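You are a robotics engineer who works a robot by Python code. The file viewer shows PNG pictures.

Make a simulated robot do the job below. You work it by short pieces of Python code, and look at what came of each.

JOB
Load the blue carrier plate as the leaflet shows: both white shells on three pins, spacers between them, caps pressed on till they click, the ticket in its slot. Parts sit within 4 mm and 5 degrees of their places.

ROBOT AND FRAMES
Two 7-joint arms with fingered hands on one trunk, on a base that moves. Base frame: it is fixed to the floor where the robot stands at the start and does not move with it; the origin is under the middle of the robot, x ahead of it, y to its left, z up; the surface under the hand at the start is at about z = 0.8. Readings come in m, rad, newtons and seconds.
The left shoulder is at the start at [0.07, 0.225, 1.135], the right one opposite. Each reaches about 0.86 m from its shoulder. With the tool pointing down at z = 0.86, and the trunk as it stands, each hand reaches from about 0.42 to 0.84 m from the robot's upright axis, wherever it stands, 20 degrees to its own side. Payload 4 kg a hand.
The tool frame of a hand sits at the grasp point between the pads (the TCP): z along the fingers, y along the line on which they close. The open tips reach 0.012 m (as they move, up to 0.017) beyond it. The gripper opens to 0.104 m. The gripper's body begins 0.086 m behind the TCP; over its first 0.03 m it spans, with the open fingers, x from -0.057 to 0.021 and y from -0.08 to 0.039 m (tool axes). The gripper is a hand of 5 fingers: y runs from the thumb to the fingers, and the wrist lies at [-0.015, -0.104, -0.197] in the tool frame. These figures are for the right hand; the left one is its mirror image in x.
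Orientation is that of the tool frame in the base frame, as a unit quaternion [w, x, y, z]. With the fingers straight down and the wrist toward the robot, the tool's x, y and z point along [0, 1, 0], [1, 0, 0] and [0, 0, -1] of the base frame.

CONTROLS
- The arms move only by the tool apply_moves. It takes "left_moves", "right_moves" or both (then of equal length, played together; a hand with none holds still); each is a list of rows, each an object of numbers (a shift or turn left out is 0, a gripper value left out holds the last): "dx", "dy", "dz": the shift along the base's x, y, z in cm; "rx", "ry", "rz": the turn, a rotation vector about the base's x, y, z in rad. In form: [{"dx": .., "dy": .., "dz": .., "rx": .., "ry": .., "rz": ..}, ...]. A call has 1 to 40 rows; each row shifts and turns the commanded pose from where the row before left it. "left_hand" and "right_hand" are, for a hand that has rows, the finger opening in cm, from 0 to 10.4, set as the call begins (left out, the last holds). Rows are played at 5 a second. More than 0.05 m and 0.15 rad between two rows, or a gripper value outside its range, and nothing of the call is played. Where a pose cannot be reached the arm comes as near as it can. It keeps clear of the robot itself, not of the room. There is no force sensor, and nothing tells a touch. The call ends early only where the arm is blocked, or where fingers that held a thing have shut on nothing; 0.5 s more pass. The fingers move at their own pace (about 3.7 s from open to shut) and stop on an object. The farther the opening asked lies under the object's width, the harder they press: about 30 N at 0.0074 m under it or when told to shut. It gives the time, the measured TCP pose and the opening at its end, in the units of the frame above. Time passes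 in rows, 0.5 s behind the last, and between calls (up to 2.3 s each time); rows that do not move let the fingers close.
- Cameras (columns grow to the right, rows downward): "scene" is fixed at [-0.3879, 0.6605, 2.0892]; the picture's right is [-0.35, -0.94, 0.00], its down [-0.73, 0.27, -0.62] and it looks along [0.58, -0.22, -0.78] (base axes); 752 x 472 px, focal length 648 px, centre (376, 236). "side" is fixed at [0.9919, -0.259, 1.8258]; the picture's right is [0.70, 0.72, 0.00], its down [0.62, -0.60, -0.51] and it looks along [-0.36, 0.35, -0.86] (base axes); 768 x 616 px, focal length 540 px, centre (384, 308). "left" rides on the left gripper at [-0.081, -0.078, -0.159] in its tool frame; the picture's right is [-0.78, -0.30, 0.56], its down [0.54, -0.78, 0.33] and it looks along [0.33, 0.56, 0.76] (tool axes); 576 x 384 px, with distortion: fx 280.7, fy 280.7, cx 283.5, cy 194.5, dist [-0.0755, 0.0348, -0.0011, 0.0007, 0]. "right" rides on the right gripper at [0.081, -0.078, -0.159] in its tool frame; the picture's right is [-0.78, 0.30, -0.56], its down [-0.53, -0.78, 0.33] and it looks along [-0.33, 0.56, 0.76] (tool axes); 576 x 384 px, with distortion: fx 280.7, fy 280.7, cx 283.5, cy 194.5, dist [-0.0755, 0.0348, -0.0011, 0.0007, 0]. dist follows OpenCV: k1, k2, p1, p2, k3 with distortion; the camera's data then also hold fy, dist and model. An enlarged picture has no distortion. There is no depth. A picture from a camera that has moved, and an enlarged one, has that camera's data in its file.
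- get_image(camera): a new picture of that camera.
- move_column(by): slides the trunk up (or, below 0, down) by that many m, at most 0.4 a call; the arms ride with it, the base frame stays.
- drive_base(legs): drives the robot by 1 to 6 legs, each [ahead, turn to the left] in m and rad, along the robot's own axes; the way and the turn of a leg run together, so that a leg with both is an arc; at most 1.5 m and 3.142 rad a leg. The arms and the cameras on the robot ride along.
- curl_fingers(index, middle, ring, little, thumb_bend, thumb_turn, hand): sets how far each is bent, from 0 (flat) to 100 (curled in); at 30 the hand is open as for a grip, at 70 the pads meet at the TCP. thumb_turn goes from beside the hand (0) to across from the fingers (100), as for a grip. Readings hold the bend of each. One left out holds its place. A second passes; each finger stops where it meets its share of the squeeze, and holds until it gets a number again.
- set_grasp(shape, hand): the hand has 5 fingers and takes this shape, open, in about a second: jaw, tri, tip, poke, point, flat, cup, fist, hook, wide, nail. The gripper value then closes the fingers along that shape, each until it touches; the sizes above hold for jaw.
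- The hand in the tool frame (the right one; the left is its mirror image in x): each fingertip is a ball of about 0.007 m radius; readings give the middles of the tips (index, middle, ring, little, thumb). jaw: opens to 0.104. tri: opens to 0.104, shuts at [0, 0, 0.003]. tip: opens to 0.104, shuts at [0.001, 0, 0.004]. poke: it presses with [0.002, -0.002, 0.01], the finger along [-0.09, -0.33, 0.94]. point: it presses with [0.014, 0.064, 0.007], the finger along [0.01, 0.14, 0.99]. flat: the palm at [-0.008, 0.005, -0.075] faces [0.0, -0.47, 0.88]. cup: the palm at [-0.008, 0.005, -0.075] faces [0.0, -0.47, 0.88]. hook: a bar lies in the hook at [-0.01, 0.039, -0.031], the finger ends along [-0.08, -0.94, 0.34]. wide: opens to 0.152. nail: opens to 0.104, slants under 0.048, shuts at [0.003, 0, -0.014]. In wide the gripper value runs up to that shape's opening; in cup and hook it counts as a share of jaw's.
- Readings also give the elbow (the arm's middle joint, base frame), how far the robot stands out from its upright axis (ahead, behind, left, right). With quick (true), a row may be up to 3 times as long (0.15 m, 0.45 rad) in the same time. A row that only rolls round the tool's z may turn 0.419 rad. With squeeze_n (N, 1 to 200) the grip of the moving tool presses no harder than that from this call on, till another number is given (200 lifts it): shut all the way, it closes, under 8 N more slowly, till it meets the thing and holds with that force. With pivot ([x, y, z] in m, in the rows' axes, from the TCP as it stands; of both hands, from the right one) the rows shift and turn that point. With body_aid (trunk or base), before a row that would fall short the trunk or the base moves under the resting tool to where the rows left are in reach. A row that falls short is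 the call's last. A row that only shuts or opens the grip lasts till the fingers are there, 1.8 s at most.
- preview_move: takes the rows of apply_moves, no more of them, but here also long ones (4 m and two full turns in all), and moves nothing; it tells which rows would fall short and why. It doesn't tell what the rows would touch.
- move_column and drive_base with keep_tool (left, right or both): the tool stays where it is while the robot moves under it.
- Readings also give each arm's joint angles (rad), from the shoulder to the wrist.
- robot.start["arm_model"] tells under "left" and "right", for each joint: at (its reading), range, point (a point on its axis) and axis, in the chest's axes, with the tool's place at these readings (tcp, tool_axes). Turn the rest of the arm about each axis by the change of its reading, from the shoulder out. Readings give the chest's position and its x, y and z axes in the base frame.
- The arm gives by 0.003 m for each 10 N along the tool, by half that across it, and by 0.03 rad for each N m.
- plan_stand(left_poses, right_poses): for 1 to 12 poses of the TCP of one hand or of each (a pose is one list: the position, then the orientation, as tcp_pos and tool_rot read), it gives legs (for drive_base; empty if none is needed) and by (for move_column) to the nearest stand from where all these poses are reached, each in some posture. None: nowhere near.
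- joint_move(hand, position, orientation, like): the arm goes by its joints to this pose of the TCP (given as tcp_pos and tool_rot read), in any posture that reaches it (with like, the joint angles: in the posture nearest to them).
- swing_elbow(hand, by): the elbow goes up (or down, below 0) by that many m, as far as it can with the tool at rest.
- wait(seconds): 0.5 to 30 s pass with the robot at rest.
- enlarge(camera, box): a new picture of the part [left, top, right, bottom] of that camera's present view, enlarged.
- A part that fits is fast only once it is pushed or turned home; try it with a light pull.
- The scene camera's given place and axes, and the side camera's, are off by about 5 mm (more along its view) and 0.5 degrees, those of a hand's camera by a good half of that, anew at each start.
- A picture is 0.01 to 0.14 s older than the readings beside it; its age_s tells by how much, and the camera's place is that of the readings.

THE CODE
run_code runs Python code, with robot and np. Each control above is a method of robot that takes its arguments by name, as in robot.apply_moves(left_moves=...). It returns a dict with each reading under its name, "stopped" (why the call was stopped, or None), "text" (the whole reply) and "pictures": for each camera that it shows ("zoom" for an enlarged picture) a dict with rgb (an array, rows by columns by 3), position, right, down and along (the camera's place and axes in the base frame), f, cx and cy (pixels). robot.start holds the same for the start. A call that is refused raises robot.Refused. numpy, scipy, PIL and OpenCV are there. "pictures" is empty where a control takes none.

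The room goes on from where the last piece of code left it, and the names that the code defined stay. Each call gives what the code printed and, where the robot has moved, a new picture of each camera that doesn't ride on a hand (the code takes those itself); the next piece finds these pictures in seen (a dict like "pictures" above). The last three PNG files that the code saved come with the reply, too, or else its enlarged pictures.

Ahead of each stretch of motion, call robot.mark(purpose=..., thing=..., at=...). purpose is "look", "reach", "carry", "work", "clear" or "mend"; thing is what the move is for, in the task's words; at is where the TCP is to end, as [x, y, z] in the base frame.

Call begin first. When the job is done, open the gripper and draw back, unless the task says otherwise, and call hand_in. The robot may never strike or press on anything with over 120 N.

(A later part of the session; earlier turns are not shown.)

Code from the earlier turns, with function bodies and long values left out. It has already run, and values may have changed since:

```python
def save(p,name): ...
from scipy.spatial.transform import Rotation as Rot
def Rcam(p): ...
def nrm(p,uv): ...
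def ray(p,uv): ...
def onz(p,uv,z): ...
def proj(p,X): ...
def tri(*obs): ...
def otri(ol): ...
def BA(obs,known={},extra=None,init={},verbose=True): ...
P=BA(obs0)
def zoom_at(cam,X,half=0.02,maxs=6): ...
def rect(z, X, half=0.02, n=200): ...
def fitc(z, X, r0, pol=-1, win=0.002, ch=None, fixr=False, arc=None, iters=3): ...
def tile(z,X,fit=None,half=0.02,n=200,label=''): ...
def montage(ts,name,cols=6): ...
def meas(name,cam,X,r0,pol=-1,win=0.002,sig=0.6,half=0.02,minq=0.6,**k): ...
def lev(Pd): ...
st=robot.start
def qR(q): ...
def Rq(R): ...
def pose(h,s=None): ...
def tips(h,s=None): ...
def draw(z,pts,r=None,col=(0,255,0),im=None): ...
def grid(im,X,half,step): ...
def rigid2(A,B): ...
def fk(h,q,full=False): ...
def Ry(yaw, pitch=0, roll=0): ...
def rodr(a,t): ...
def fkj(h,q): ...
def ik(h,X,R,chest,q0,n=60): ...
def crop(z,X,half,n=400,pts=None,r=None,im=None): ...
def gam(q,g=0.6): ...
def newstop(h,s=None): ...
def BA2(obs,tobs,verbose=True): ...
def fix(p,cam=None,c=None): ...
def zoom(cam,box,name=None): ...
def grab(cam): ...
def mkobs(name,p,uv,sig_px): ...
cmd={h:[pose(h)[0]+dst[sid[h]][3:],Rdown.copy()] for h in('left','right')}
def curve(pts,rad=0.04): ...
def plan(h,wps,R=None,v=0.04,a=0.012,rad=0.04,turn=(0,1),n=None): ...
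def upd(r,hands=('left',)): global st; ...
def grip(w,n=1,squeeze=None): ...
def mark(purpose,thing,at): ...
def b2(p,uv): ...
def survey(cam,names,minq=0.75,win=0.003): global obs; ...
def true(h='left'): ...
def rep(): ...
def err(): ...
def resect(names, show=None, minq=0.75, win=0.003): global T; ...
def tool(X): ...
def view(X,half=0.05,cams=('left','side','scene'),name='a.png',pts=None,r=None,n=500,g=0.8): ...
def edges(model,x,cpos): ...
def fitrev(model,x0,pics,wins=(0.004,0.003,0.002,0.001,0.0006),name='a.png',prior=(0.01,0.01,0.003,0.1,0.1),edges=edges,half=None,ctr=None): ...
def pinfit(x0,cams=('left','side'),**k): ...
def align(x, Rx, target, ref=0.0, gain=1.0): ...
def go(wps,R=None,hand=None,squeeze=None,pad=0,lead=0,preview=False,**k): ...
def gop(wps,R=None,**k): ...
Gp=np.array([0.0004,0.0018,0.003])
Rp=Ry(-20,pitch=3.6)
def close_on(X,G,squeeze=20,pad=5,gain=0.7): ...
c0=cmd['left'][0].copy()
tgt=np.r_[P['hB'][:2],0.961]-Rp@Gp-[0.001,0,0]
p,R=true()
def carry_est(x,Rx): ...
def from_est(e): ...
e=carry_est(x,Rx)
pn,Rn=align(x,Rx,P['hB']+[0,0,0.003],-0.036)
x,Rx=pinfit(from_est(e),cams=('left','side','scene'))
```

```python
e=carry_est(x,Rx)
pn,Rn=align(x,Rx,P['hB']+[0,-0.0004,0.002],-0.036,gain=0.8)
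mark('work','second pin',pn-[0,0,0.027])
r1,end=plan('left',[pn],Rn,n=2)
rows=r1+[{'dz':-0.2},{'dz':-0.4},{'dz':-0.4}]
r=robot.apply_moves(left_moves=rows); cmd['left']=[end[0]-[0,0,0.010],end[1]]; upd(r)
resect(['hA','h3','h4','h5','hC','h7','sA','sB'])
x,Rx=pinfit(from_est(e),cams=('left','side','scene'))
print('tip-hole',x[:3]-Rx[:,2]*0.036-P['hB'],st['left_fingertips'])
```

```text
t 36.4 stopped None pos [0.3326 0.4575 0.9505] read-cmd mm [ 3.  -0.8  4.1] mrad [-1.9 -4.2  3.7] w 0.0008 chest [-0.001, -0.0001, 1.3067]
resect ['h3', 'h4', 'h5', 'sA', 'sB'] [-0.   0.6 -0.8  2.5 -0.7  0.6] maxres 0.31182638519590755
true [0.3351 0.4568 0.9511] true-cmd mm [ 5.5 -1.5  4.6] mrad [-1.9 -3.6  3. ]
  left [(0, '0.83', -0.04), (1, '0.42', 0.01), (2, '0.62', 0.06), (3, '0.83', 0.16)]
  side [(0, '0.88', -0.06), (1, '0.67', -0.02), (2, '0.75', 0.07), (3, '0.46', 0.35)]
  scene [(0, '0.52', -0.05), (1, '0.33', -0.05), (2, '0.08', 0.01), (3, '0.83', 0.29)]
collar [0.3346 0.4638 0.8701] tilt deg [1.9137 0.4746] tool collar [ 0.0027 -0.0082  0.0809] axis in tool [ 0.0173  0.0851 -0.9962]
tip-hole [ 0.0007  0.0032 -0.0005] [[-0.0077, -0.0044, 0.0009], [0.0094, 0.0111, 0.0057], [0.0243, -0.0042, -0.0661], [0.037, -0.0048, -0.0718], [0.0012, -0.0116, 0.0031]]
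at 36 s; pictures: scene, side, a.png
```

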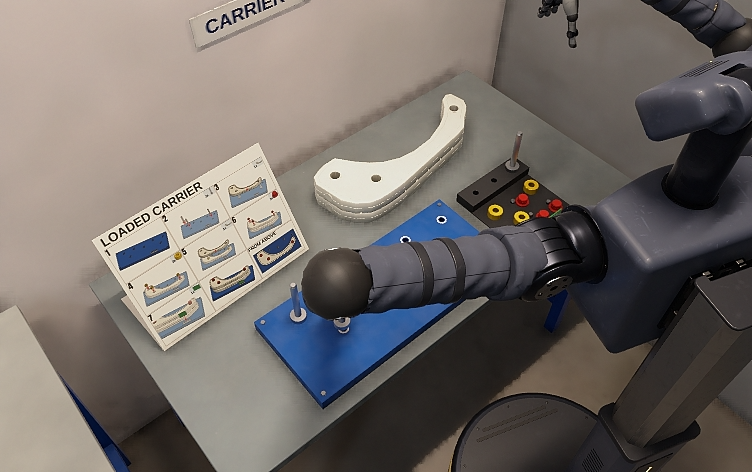

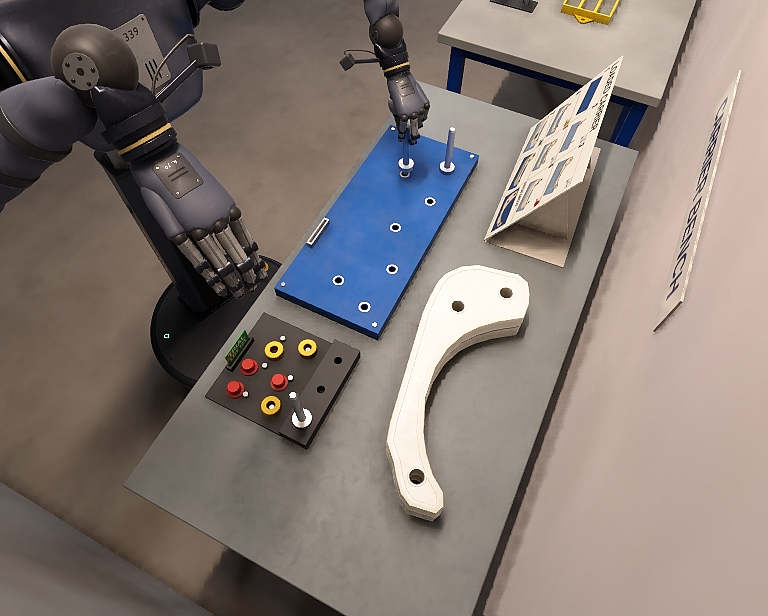

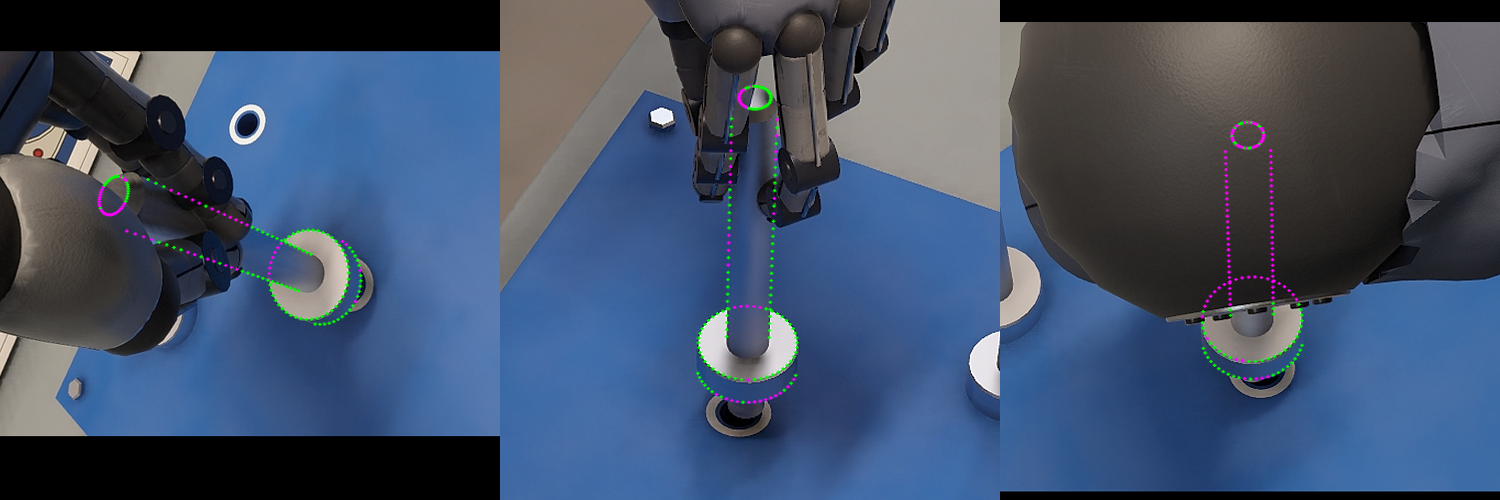

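```python
mark('mend','second pin',cmd['left'][0]+[0,0,0.008])
e=carry_est(x,Rx)
D=Rot.from_rotvec([-np.radians(1.9),0,0]).as_matrix(); p,R=true(); q=x[:3]-Rx[:,2]*0.036
d=(q-D@(q-p))-p+[-0.0003,-0.0038,0]
rows=[{'dz':0.6},dict(dx=d[0]*50,dy=d[1]*50,dz=0.2,rx=-np.radians(0.95)),dict(dx=d[0]*50,dy=d[1]*50,rx=-np.radians(0.95))]
r=robot.apply_moves(left_moves=rows); cmd['left']=[cmd['left'][0]+[d[0],d[1],0.008],D@cmd['left'][1]]; upd(r)
resect(['hA','h3','h4','h5','hC','h7','sA','sB'])
x,Rx=pinfit(from_est(e),cams=('left','side','scene'))
print('tip-hole',x[:3]-Rx[:,2]*0.036-P['hB'],st['left_fingertips'])
```

```text
t 37.4 stopped None pos [0.3304 0.4571 0.9538] read-cmd mm [ 1.1 -1.3 -0.6] mrad [-0.5  2.9  2.6] w 0.0005 chest [0.0003, -0.0002, 1.3056]
resect ['h3', 'h4', 'h5', 'sA', 'sB'] [ 0.8 -1.  -0.5  1.4 -0.4  0.5] maxres 0.37159235824993364
true [0.3318 0.4567 0.9543] true-cmd mm [ 2.5 -1.7 -0.2] mrad [0.3 1.9 2.1]
  left [(0, '0.83', -0.01), (1, '0.48', -0.11), (2, '0.63', 0.03), (3, '0.88', 0.11)]
  side [(0, '0.81', -0.06), (1, '0.69', -0.01), (2, '0.83', 0.02), (3, '0.75', 0.26)]
  scene [(0, '0.77', -0.06), (1, '0.06', -0.11), (2, '0.23', 0.02), (3, '0.88', 0.22)]
collar [0.3337 0.46   0.8719] tilt deg [-1.194 -0.416] tool collar [ 0.0026 -0.0053  0.0823] axis in tool [ 0.0321  0.0575 -0.9978]
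tip-hole [ 0.0004 -0.0026  0.0013] [[-0.0077, -0.0044, 0.0009], [0.0086, 0.0116, 0.0054], [0.0243, -0.0042, -0.0661], [0.037, -0.0048, -0.0718], [0.0009, -0.0121, 0.003]]
at 37 s; pictures: scene, side, a.png
```

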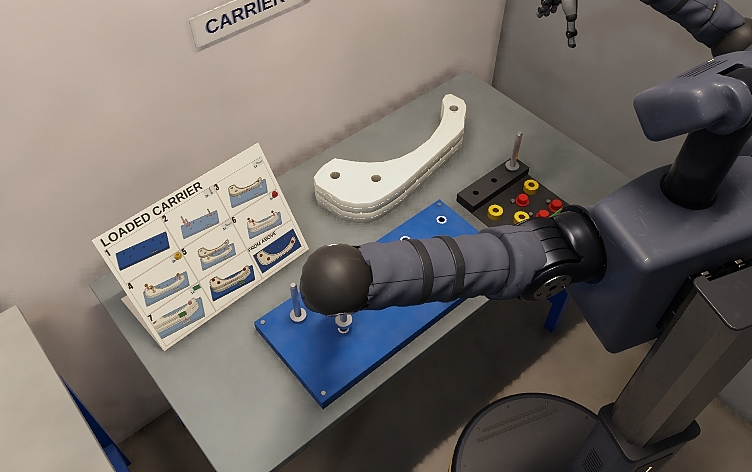

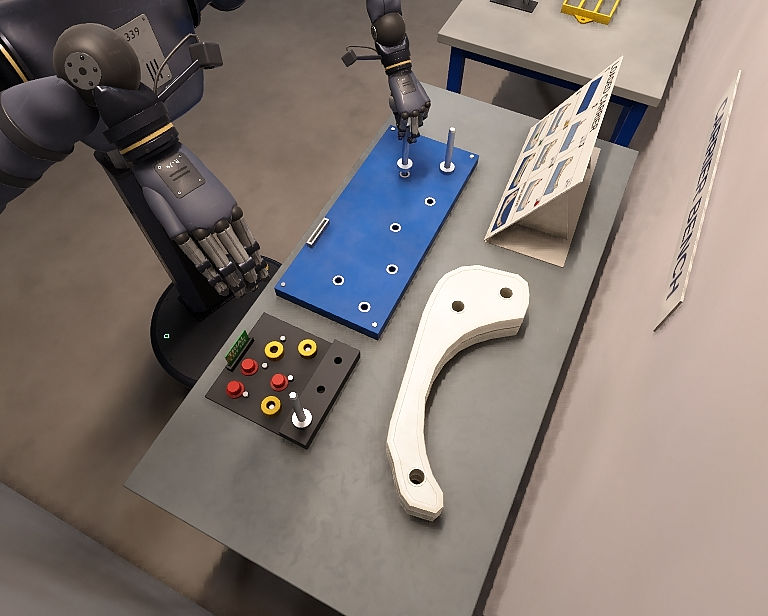

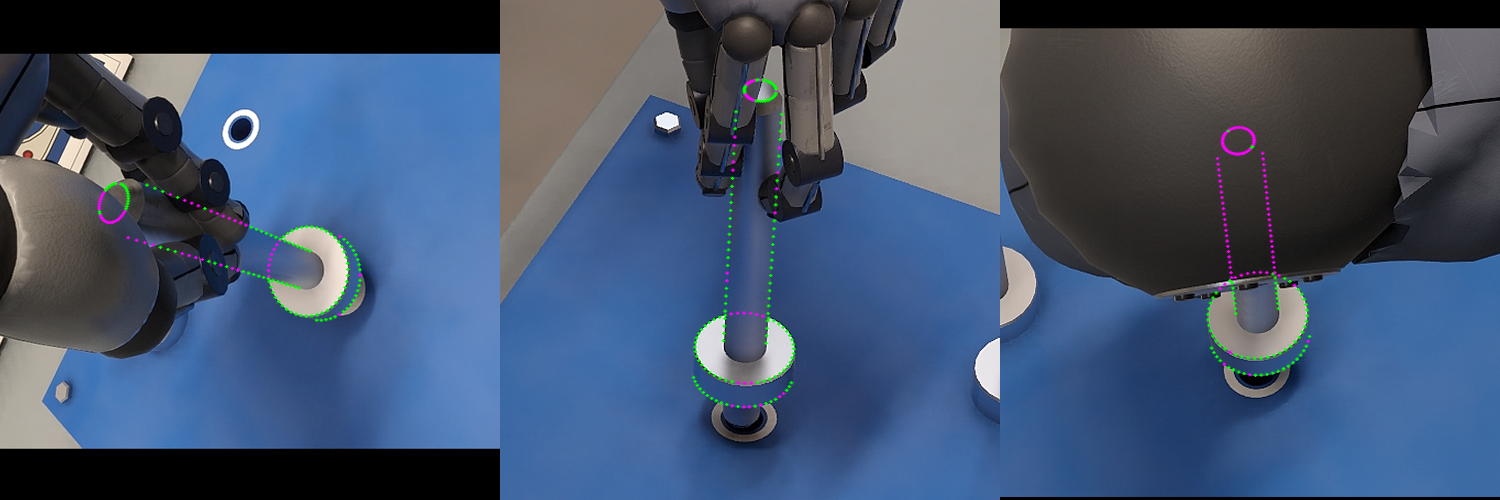

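```python
mark('work','second pin',cmd['left'][0]-[0,0,0.027])
e=carry_est(x,Rx)
a=np.radians(1.1); D=Rot.from_rotvec([a,0,0]).as_matrix()
rows=[dict(dx=-0.05,rx=a),{'dz':-0.05},{'dz':-0.2},{'dz':-0.3},{'dz':-0.3}]
r=robot.apply_moves(left_moves=rows); cmd['left']=[cmd['left'][0]+[-0.0005,0,-0.0085],D@cmd['left'][1]]; upd(r)
resect(['hA','h3','h4','h5','hC','h7','sA','sB'])
x,Rx=pinfit(from_est(e),cams=('left','side','scene'))
tip=x[:3]-Rx[:,2]*0.036-P['hB']; print('tip-hole',tip,st['left_fingertips'])
if tip[2]<-0.004:
    e=carry_est(x,Rx)
    gp=x[:3]+Rx[:,2]*0.08; d=np.r_[(P['hB']-gp)[:2]*0.7,P['hB'][2]+0.0118-0.004-x[2]]
    go([cmd['left'][0]+d],v=0.006,a=0.003)
    resect(['hA','h3','h4','h5','hC','h7','sA','sB'])
    x,Rx=pinfit(from_est(e),cams=('left','side','scene')); print('collar-hole',x[:3]-P['hB'])
```

```text
t 38.9 stopped None pos [0.3314 0.4576 0.9508] read-cmd mm [ 2.6 -0.8  4.9] mrad [ 4.9 -4.3  3.5] w 0.0005 chest [-0.0012, -0.0009, 1.3066]
resect ['h3', 'h4', 'h5', 'sA', 'sB'] [ 0.6 -0.6 -0.2  1.7  1.1  0.9] maxres 0.41326634448918265
true [0.3331 0.4587 0.9517] true-cmd mm [4.3 0.3 5.8] mrad [ 5.4 -4.9  3.3]
  left [(0, '0.88', -0.03), (1, '0.40', 0.03), (2, '0.67', 0.07), (3, '0.88', 0.09)]
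  side [(0, '0.85', -0.05), (1, '0.65', 0.04), (2, '0.78', 0.0), (3, '0.46', 0.35)]
  scene [(0, '0.42', -0.04), (1, '0.38', -0.06), (2, '0.05', -0.01), (3, '0.71', 0.23)]
collar [0.3348 0.4605 0.8701] tilt deg [-0.9206 -1.4717] tool collar [-0.001  -0.0048  0.0816] axis in tool [ 0.0465  0.0399 -0.9981]
tip-hole [ 0.0022 -0.0019 -0.0005] [[-0.0069, -0.0063, 0.0013], [0.0066, 0.0114, 0.0042], [0.0243, -0.0042, -0.0661], [0.037, -0.0048, -0.0718], [0.0018, -0.0134, 0.0031]]
at 39 s; pictures: scene, side, a.png
```

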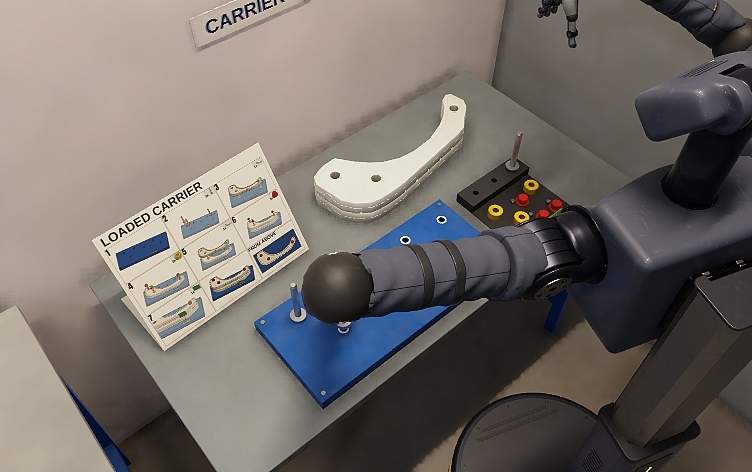

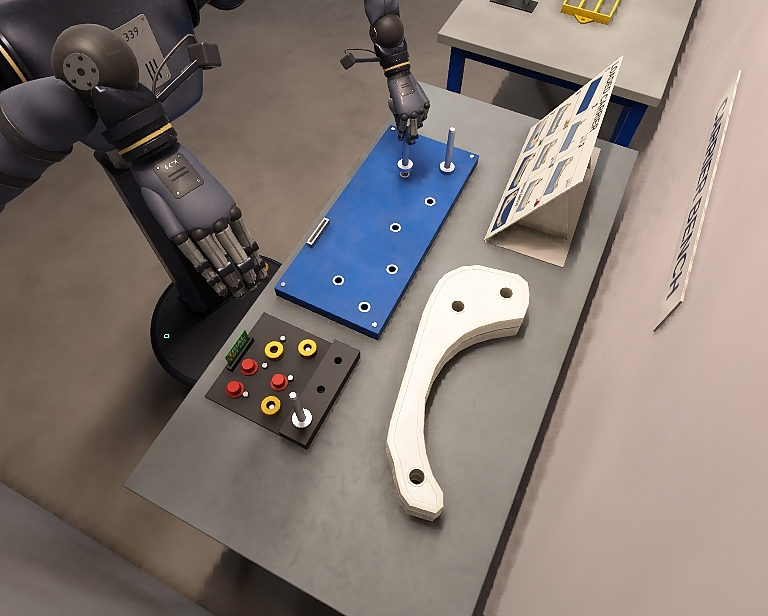

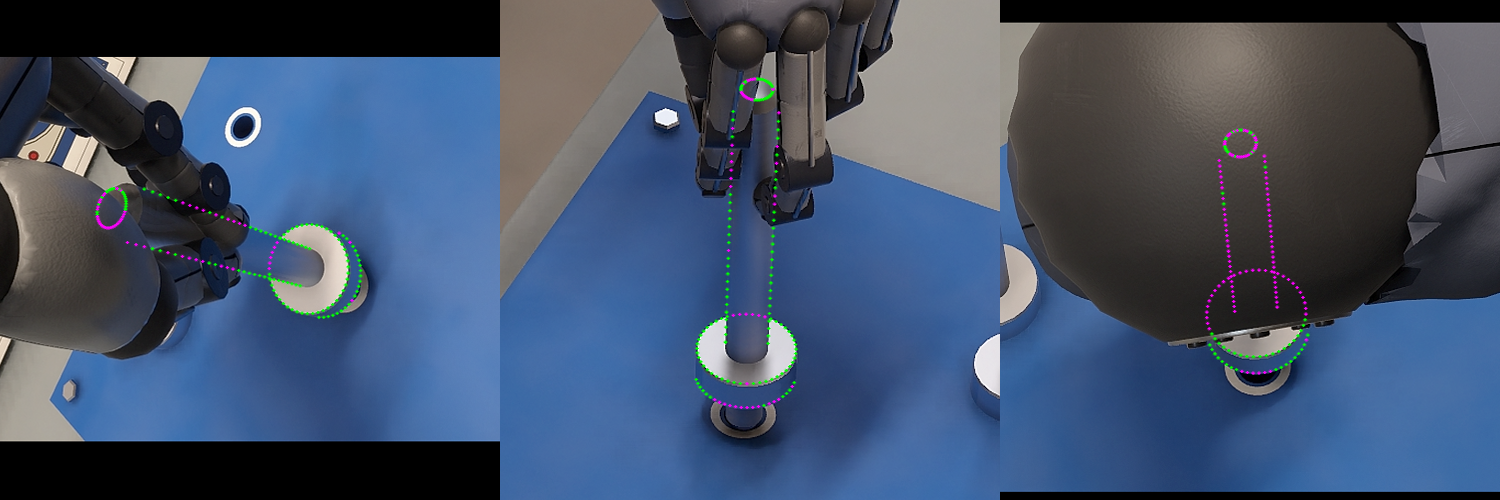

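```python
mark('mend','second pin',cmd['left'][0]+[0,0.0035,0.0045])
e=carry_est(x,Rx)
go([cmd['left'][0]+[-0.0005,0.0035,0.0045]],n=3)
resect(['hA','h3','h4','h5','hC','h7','sA','sB'])
x,Rx=pinfit(from_est(e),cams=('left','side','scene'))
tip=x[:3]-Rx[:,2]*0.036-P['hB']; print('tip-hole',tip,st['left_fingertips'])
view(P['hB']+[0,0,0.005],0.02,cams=('side','scene','left'),name='b.png',n=500,g=0.6);
```

```text
t 39.7 stopped None pos [0.3291 0.4602 0.9508] read-cmd mm [ 0.8 -1.7  0.4] mrad [ 2.6 -1.   3.4] w 0.0005 chest [-0.0005, -0.001, 1.3069]
resect ['h3', 'h4', 'h5', 'sA', 'sB'] [ 0.3  0.3 -1.2  0.3  0.2  0.4] maxres 0.3472161372260196
true [0.3294 0.4604 0.9512] true-cmd mm [ 1.  -1.4  0.7] mrad [ 2.8 -0.7  2.2]
  left [(0, '0.85', -0.05), (1, '0.38', 0.21), (2, '0.63', 0.08), (3, '0.92', 0.06)]
  side [(0, '0.81', -0.05), (1, '0.67', 0.03), (2, '0.83', 0.03), (3, '0.38', 0.38)]
  scene [(0, '0.46', -0.02), (1, '0.25', -0.24), (2, '0.00', None), (3, '0.88', 0.25)]
collar [0.3344 0.4614 0.8699] tilt deg [-2.2806 -2.1318] tool collar [-0.0004 -0.001   0.0814] axis in tool [ 0.0609  0.0179 -0.998 ]
tip-hole [ 0.0022 -0.0019 -0.0006] [[-0.0075, -0.0054, 0.0011], [0.0066, 0.0114, 0.0042], [0.0243, -0.0042, -0.0661], [0.037, -0.0048, -0.0718], [0.0007, -0.0131, 0.0028]]
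at 40 s; pictures: scene, side, a.png, b.png
```

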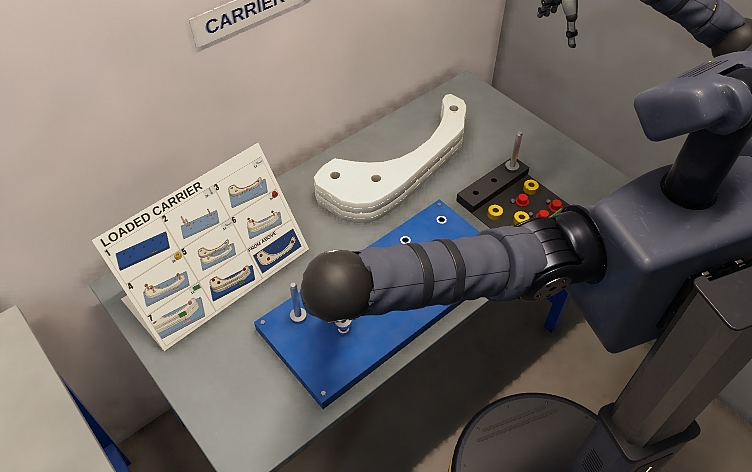

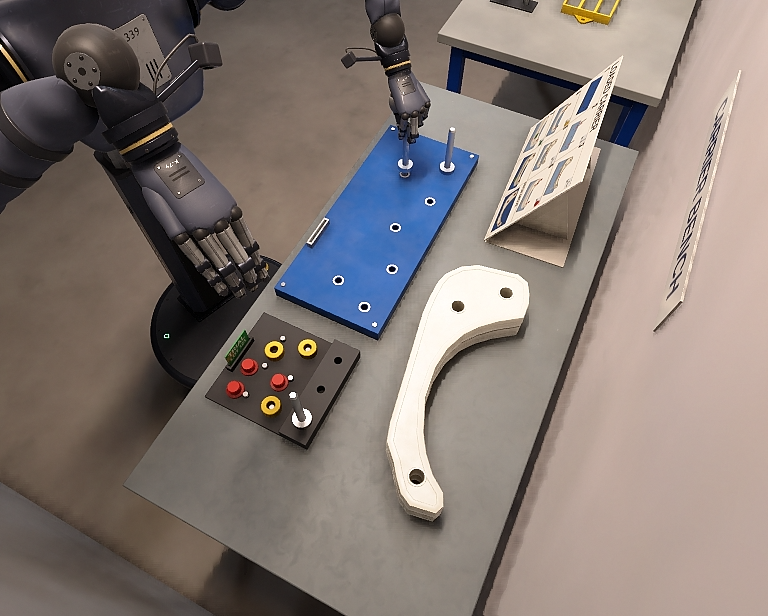

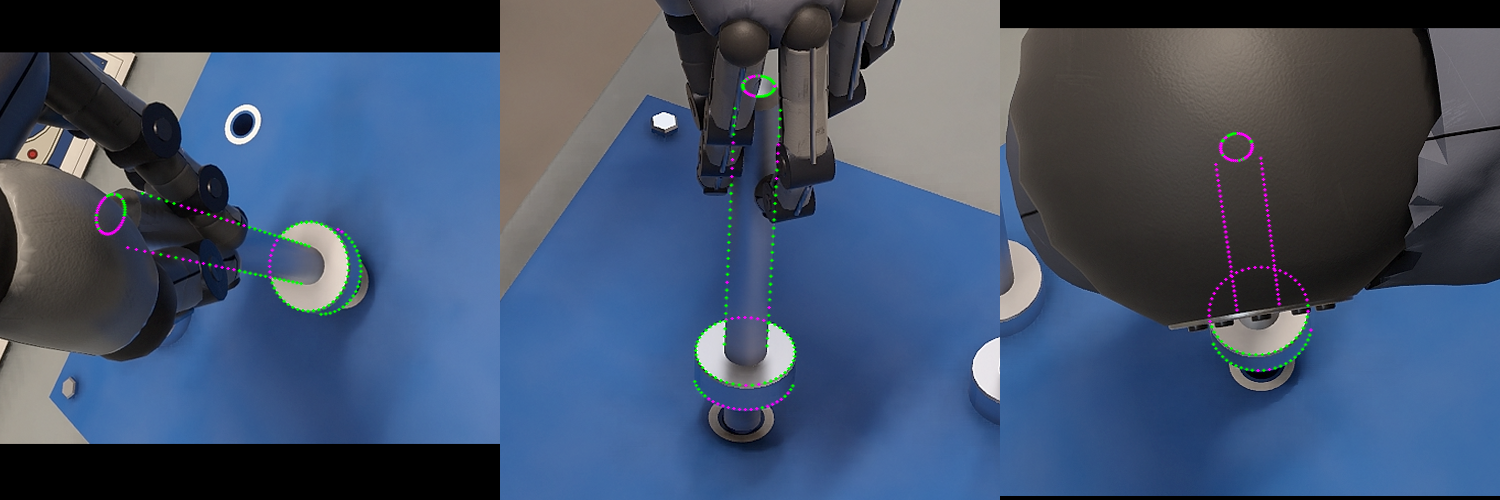

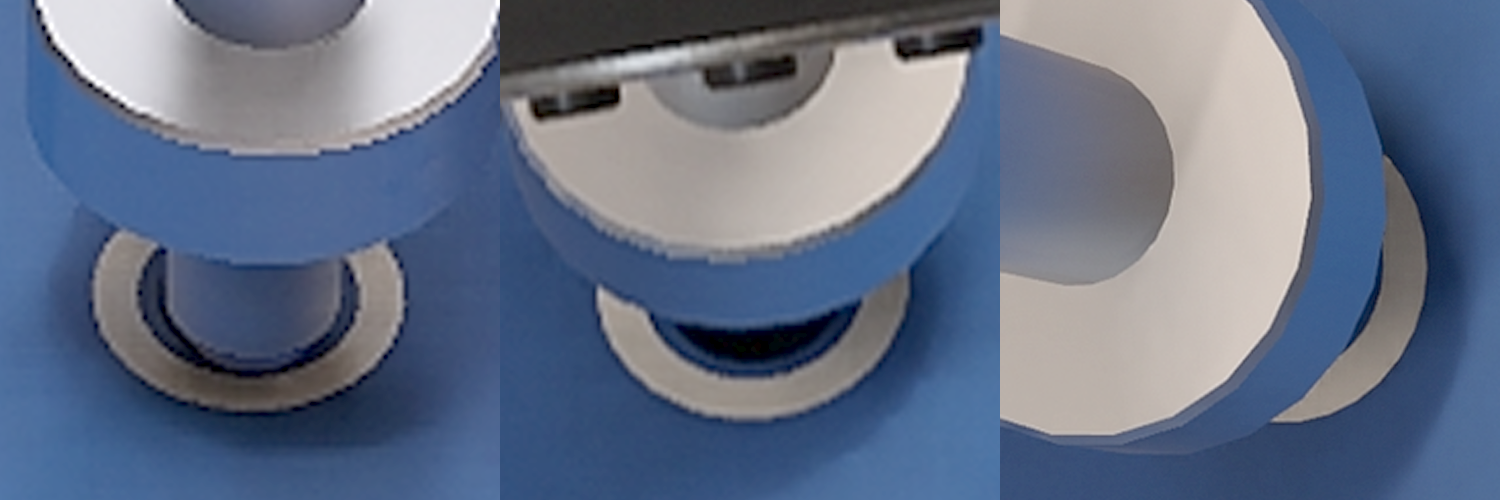

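```python
e=carry_est(x,Rx)
go([cmd['left'][0]+[0,0,0.0016]],n=2)
resect(['hA','h3','h4','h5','hC','h7','sA','sB'])
x,Rx=pinfit(from_est(e),cams=('left','side','scene'))
tip=x[:3]-Rx[:,2]*0.036-P['hB']; print('tip-hole',tip,st['left_fingertips'])
view(P['hB']+[0,0,0.005],0.02,cams=('side','scene','left'),name='b.png',n=500,g=0.6);
```

```text
t 40.5 stopped None pos [0.3302 0.461  0.9507] read-cmd mm [ 1.9 -0.9 -1.3] mrad [-0.2 -0.6  3.3] w 0.0005 chest [-0.0002, -0.0008, 1.3069]
resect ['h3', 'h4', 'h5', 'sA', 'sB'] [ 0.1 -0.1 -0.6  2.  -0.1  1.2] maxres 0.45033603890364676
true [0.3322 0.4609 0.9519] true-cmd mm [ 3.8 -1.  -0.2] mrad [-0.1 -0.6  2.7]
  left [(0, '0.85', -0.06), (1, '0.44', 0.12), (2, '0.62', 0.06), (3, '0.96', 0.03)]
  side [(0, '0.81', -0.04), (1, '0.71', -0.01), (2, '0.78', 0.05), (3, '0.50', 0.36)]
  scene [(0, '0.52', -0.04), (1, '0.23', -0.1), (2, '0.07', -0.03), (3, '0.88', 0.23)]
collar [0.3343 0.4617 0.8699] tilt deg [-2.7692 -2.1706] tool collar [-0.0012 -0.0039  0.0819] axis in tool [ 0.0659  0.0153 -0.9977]
tip-hole [ 0.0021 -0.0019 -0.0007] [[-0.0075, -0.0054, 0.0011], [0.0085, 0.0115, 0.0042], [0.0243, -0.0042, -0.0661], [0.037, -0.0048, -0.0718], [0.0007, -0.0131, 0.0028]]
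at 41 s; pictures: scene, side, a.png, b.png
```

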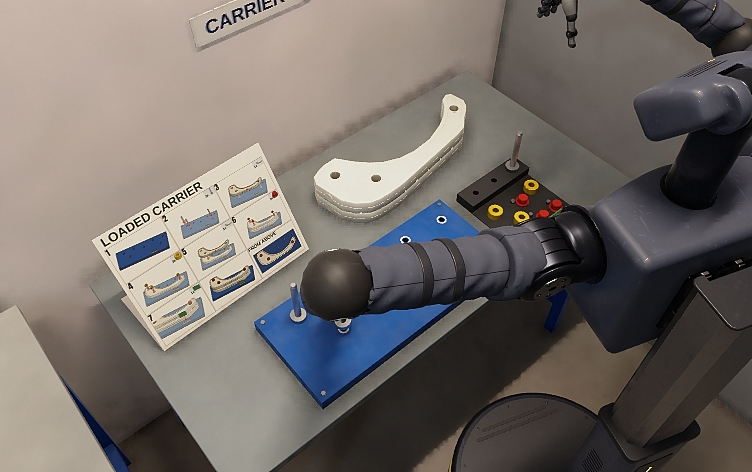

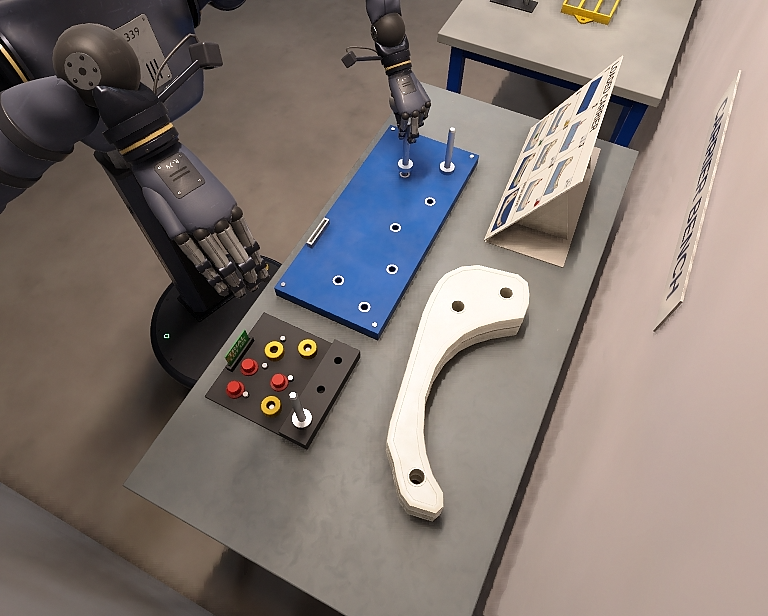

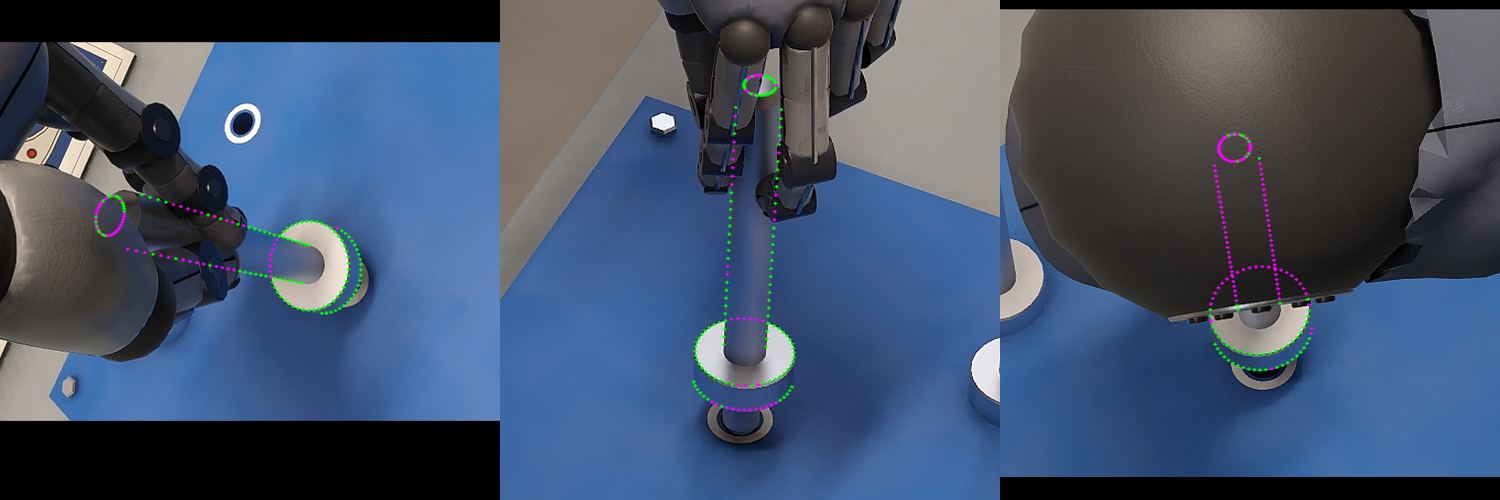

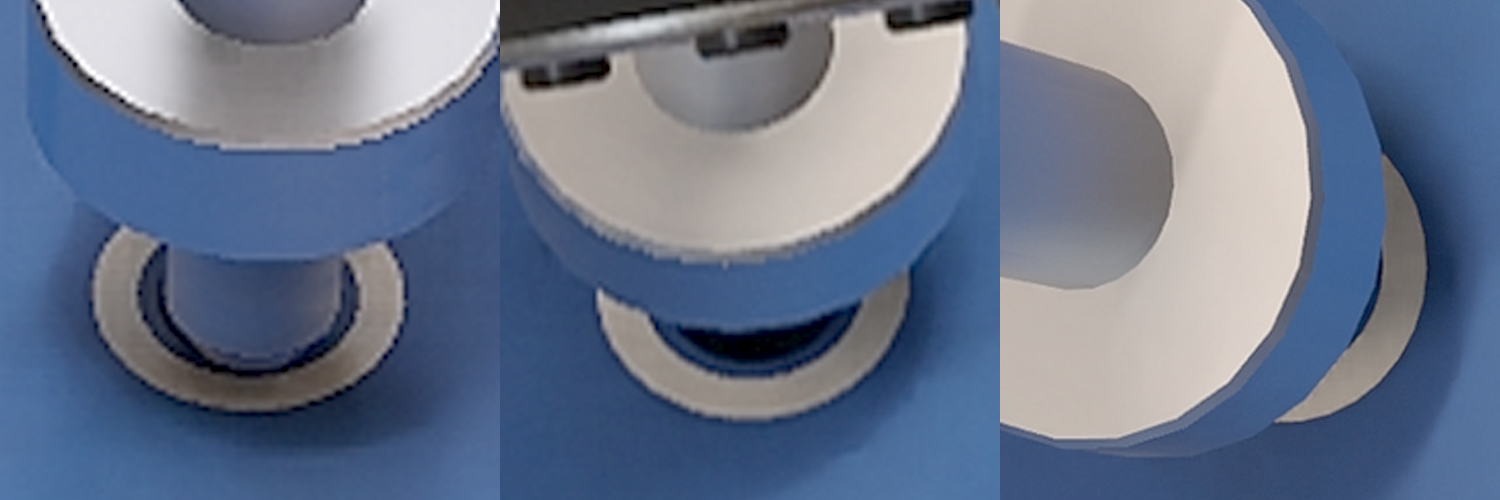

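```python
e=carry_est(x,Rx)
pn,Rn=align(x,Rx,P['hB']+[0.0003,-0.0003,0.0008],-0.036)
c0=cmd['left'][0].copy(); d=(pn-c0)*100; rv=Rot.from_matrix(Rn@cmd['left'][1].T).as_rotvec()
rows=[{'dz':float(d[2])}]+[dict(dx=d[0]/2,dy=d[1]/2,rx=rv[0]/2,ry=rv[1]/2,rz=rv[2]/2)]*2
r=robot.apply_moves(left_moves=rows); cmd['left']=[pn,Rn]; upd(r)
resect(['hA','h3','h4','h5','hC','h7','sA','sB'])
x,Rx=pinfit(from_est(e),cams=('left','side','scene'))
tip=x[:3]-Rx[:,2]*0.036-P['hB']; print('tip-hole',tip,st['left_fingertips'])
```

```text
t 41.7 stopped None pos [0.3322 0.4585 0.9533] read-cmd mm [ 1.2  0.8 -0.2] mrad [-4.3 -0.3  2.4] w 0.0006 chest [-0.0002, -0.0005, 1.3066]
resect ['h3', 'h4', 'h5', 'sA', 'sB'] [ 0.3  1.3 -0.7  1.3 -0.1  0.7] maxres 0.5066392825585353
true [0.3335 0.4584 0.954 ] true-cmd mm [2.5 0.6 0.6] mrad [-4.   1.   1.7]
  left [(0, '0.85', -0.04), (1, '0.38', 0.06), (2, '0.62', 0.05), (3, '0.96', 0.09)]
  side [(0, '0.85', -0.04), (1, '0.75', 0.03), (2, '0.82', 0.04), (3, '0.58', 0.33)]
  scene [(0, '0.81', -0.06), (1, '0.02', 0.21), (2, '0.42', 0.04), (3, '0.75', 0.24)]
collar [0.3346 0.4636 0.8715] tilt deg [ 1.164  -0.8702] tool collar [ 0.0002 -0.002   0.0826] axis in tool [ 0.0373  0.0077 -0.9993]
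tip-hole [0.0016 0.0024 0.0009] [[-0.0085, -0.0062, 0.0005], [0.0095, 0.0101, 0.0044], [0.0243, -0.0042, -0.0661], [0.037, -0.0048, -0.0718], [0.0001, -0.0122, 0.0035]]
at 42 s; pictures: scene, side, a.png
```

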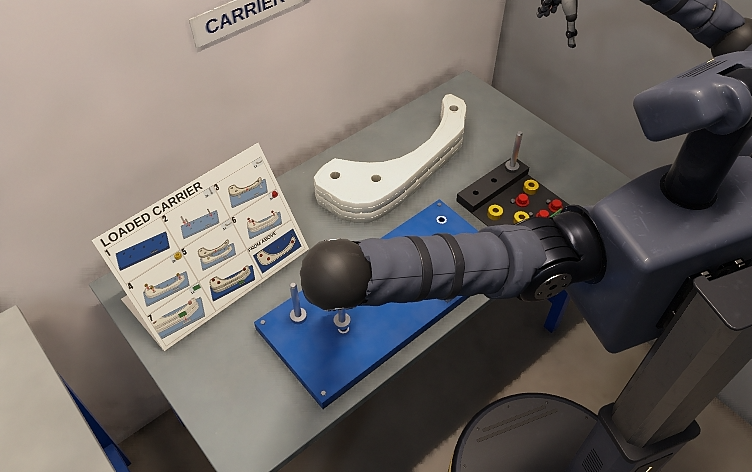

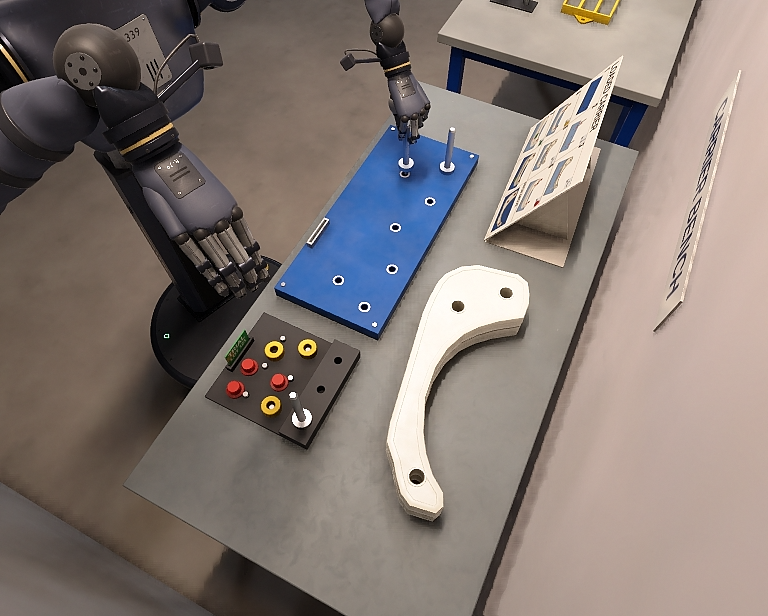

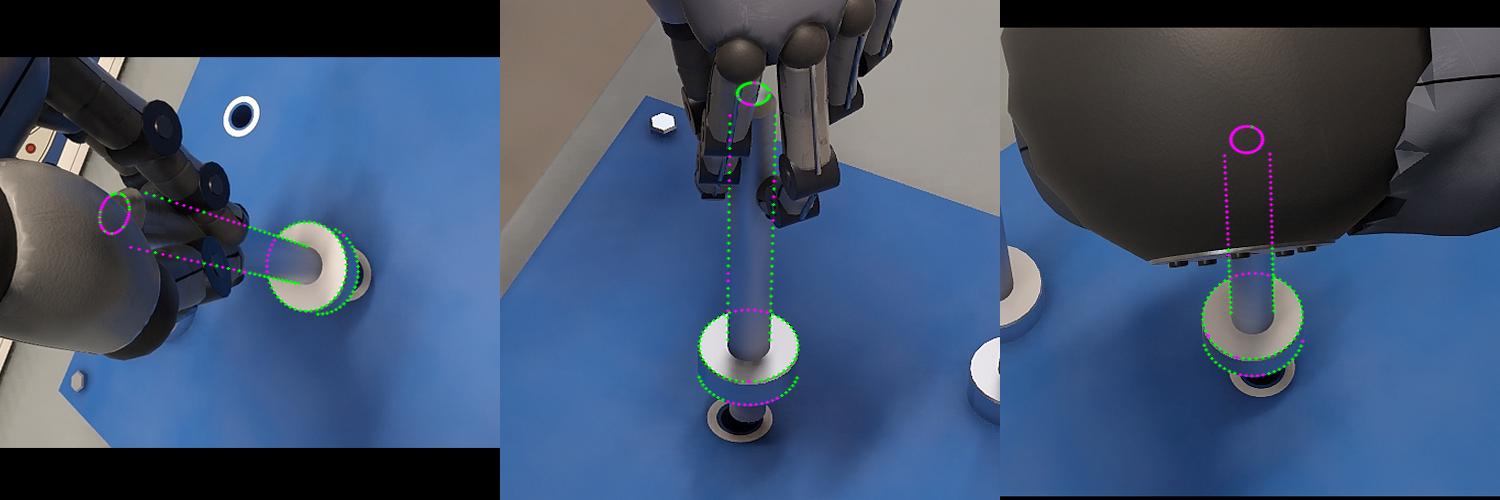

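```python
mark('work','second pin',cmd['left'][0]-[0,0,0.027])
e=carry_est(x,Rx)
pn,Rn=align(x,Rx,P['hB']+[-0.0007,0.0002,0.0009],-0.036,gain=0.7)
c0=cmd['left'][0].copy(); d=(pn-c0)*100; rv=Rot.from_matrix(Rn@cmd['left'][1].T).as_rotvec()
rows=[dict(dx=d[0],dy=d[1],dz=d[2],rx=rv[0],ry=rv[1],rz=rv[2]),{'dz':-0.03},{'dz':-0.22},{'dz':-0.25}]
r=robot.apply_moves(left_moves=rows); cmd['left']=[pn-[0,0,0.005],Rn]; upd(r)
resect(['hA','h3','h4','h5','hC','h7','sA','sB'])
x,Rx=pinfit(from_est(e),cams=('left','side','scene'))
tip=x[:3]-Rx[:,2]*0.036-P['hB']; print('tip-hole',tip,st['left_fingertips'])
if tip[2]<-0.002:
    e=carry_est(x,Rx)
    gp=x[:3]+Rx[:,2]*0.08; d=np.r_[(P['hB']-gp)[:2],P['hB'][2]+0.0118-0.004-x[2]]; c0=cmd['left'][0].copy()
    go([c0+[d[0],d[1],-0.006],c0+d],v=0.006,a=0.003,rad=0.003)
    resect(['hA','h3','h4','h5','hC','h7','sA','sB'])
    x,Rx=pinfit(from_est(e),cams=('left','side','scene')); print('collar-hole',x[:3]-P['hB'])
```

```text
t 42.9 stopped None pos [0.3302 0.4563 0.9486] read-cmd mm [ 0.2 -0.9  0.1] mrad [4.7 0.1 2.6] w 0.0006 chest [-0.0001, -0.0006, 1.3066]
resect ['h3', 'h4', 'h5', 'sA', 'sB'] [ 0.9 -1.1 -1.9  1.5  0.1  1. ] maxres 0.37443448444089006
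true [0.3317 0.4564 0.9496] true-cmd mm [ 1.7 -0.8  1.1] mrad [ 5.6 -1.1  0.7]
  left [(0, '0.85', -0.05), (1, '0.40', 0.1), (2, '0.60', 0.06), (3, '0.75', 0.05)]
  side [(0, '0.83', -0.05), (1, '0.71', -0.09), (2, '0.82', 0.04), (3, '0.42', 0.39)]
  scene [(0, '0.81', -0.07), (1, '0.00', None), (2, '0.43', 0.03), (3, '0.88', 0.18)]
collar [0.3327 0.4619 0.8668] tilt deg [ 0.3251 -0.495 ] tool collar [ 0.001  -0.0016  0.0829] axis in tool [ 0.046   0.0024 -0.9989]
tip-hole [-0.0005  0.0002 -0.0038] [[-0.0085, -0.0062, 0.0005], [0.0095, 0.0101, 0.0044], [0.0243, -0.0042, -0.0661], [0.037, -0.0048, -0.0718], [0.0001, -0.0122, 0.0035]]
t 44.5 stopped None pos [0.3336 0.4572 0.9272] read-cmd mm [ 2.1 -0.4  3.1] mrad [-0.2 -3.4  2.5] w 0.0008 chest [0.0002, 0.0001, 1.3065]
resect ['h3', 'h4', 'h5', 'sA'] [ 0.2  0.5 -0.1  1.1 -0.2  1. ] maxres 0.47293244218071445
true [0.3347 0.457  0.9282] true-cmd mm [ 3.2 -0.6  4.1] mrad [-0.1 -2.8  2.4]
  left [(0, '0.85', -0.06), (1, '0.48', 0.02), (2, '0.58', 0.05), (3, '0.96', 0.17)]
  side [(0, '0.81', -0.07), (1, '0.65', -0.12), (2, '0.70', 0.03), (3, '0.83', 0.26)]
  scene [(0, '0.85', -0.04), (1, '0.04', 0.18), (2, '0.38', 0.02), (3, '0.58', 0.26)]
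collar [0.334  0.462  0.8463] tilt deg [0.0264 0.1914] tool collar [ 0.0004 -0.0034  0.082 ] axis in tool [ 0.0503  0.0155 -0.9986]
collar-hole [0.0004 0.0001 0.0117]
at 44 s; pictures: scene, side, a.png
```

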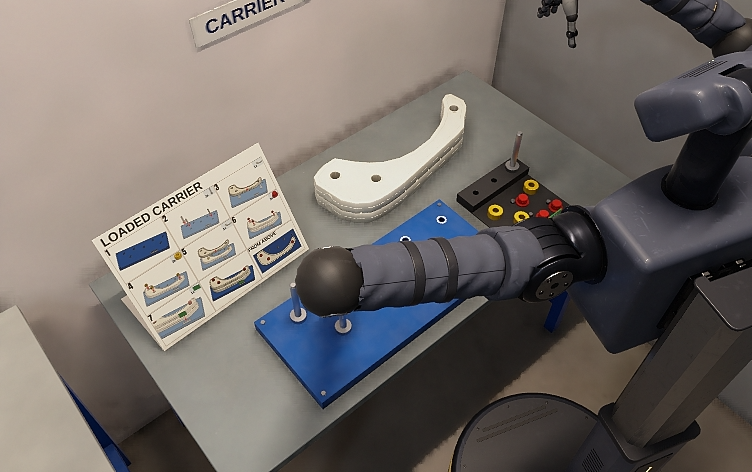

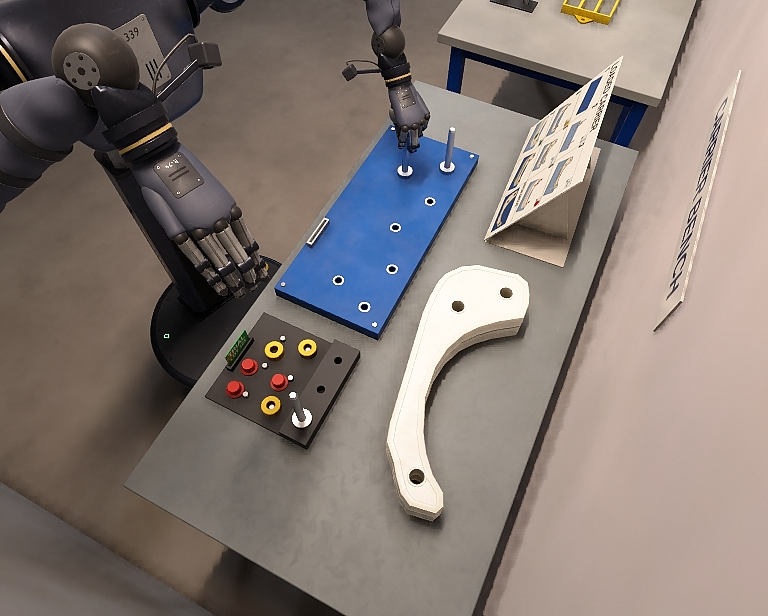

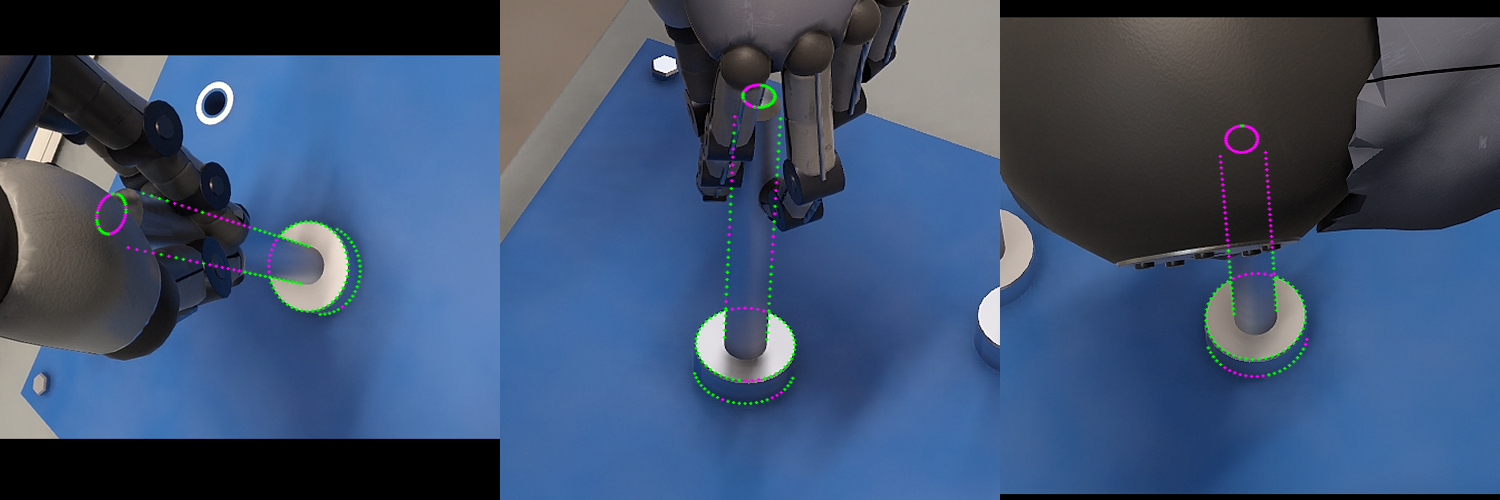

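```python
Gp=np.array([-0.0005,0.001,0.003]); Rp=Ry(-20,pitch=3.0); bias=np.array([0.0018,0,-0.0005])
c0=cmd['left'][0].copy()
mark('clear','second pin',c0+[0,0,0.06])
go([c0+[0,0,0.003]],hand=3.4,n=1,pad=3)
c0=cmd['left'][0].copy()
tgt=np.r_[P['p3'][:2],0.920]-Rp@Gp-bias
mark('reach','third pin',tgt)
gop([np.r_[c0[:2],1.02],np.r_[tgt[:2],1.0],tgt],Rp,a=0.007,rad=[0.04,0.025],turn=(0.1,0.85))
resect(['y1','y2','y3','c1','c2','c3','t2','t4','t3','sC'])
print('pin in tool',tool(np.r_[P['p3'][:2],0.920]),st['left_fingertips'])
view(true()[0],0.06,cams=('left','side'),pts=tips('left'),r=0.007);
```

```text
t 45.7 stopped None pos [0.3321 0.4566 0.9258] read-cmd mm [ 0.6 -1.  -1.3] mrad [0.8 2.1 5.4] w 0.0306 chest [-0.0004, 0.001, 1.3053]
26 in reach
t 52.0 stopped None pos [ 0.6448 -0.1308  0.9226] read-cmd mm [ 2.   0.5 -0.8] mrad [ 0.2 -2.3  2. ] w 0.0338 chest [-0.0004, 0.001, 1.3049]
resect ['y3', 't3'] [ 0.7  0.2 -0.4  0.1  1.4  0.2] maxres 0.22283860324545657
true [ 0.6449 -0.1294  0.9228] true-cmd mm [ 2.   1.9 -0.6] mrad [ 0.9 -2.1  1.6]
pin in tool [-0.0023  0.0014  0.0029] [[-0.0088, 0.0242, 0.004], [0.0089, 0.0238, 0.0036], [0.0257, -0.0077, -0.0566], [0.0362, -0.0089, -0.0624], [0.0003, -0.0249, 0.0024]]
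at 52 s; pictures: scene, side, a.png
```

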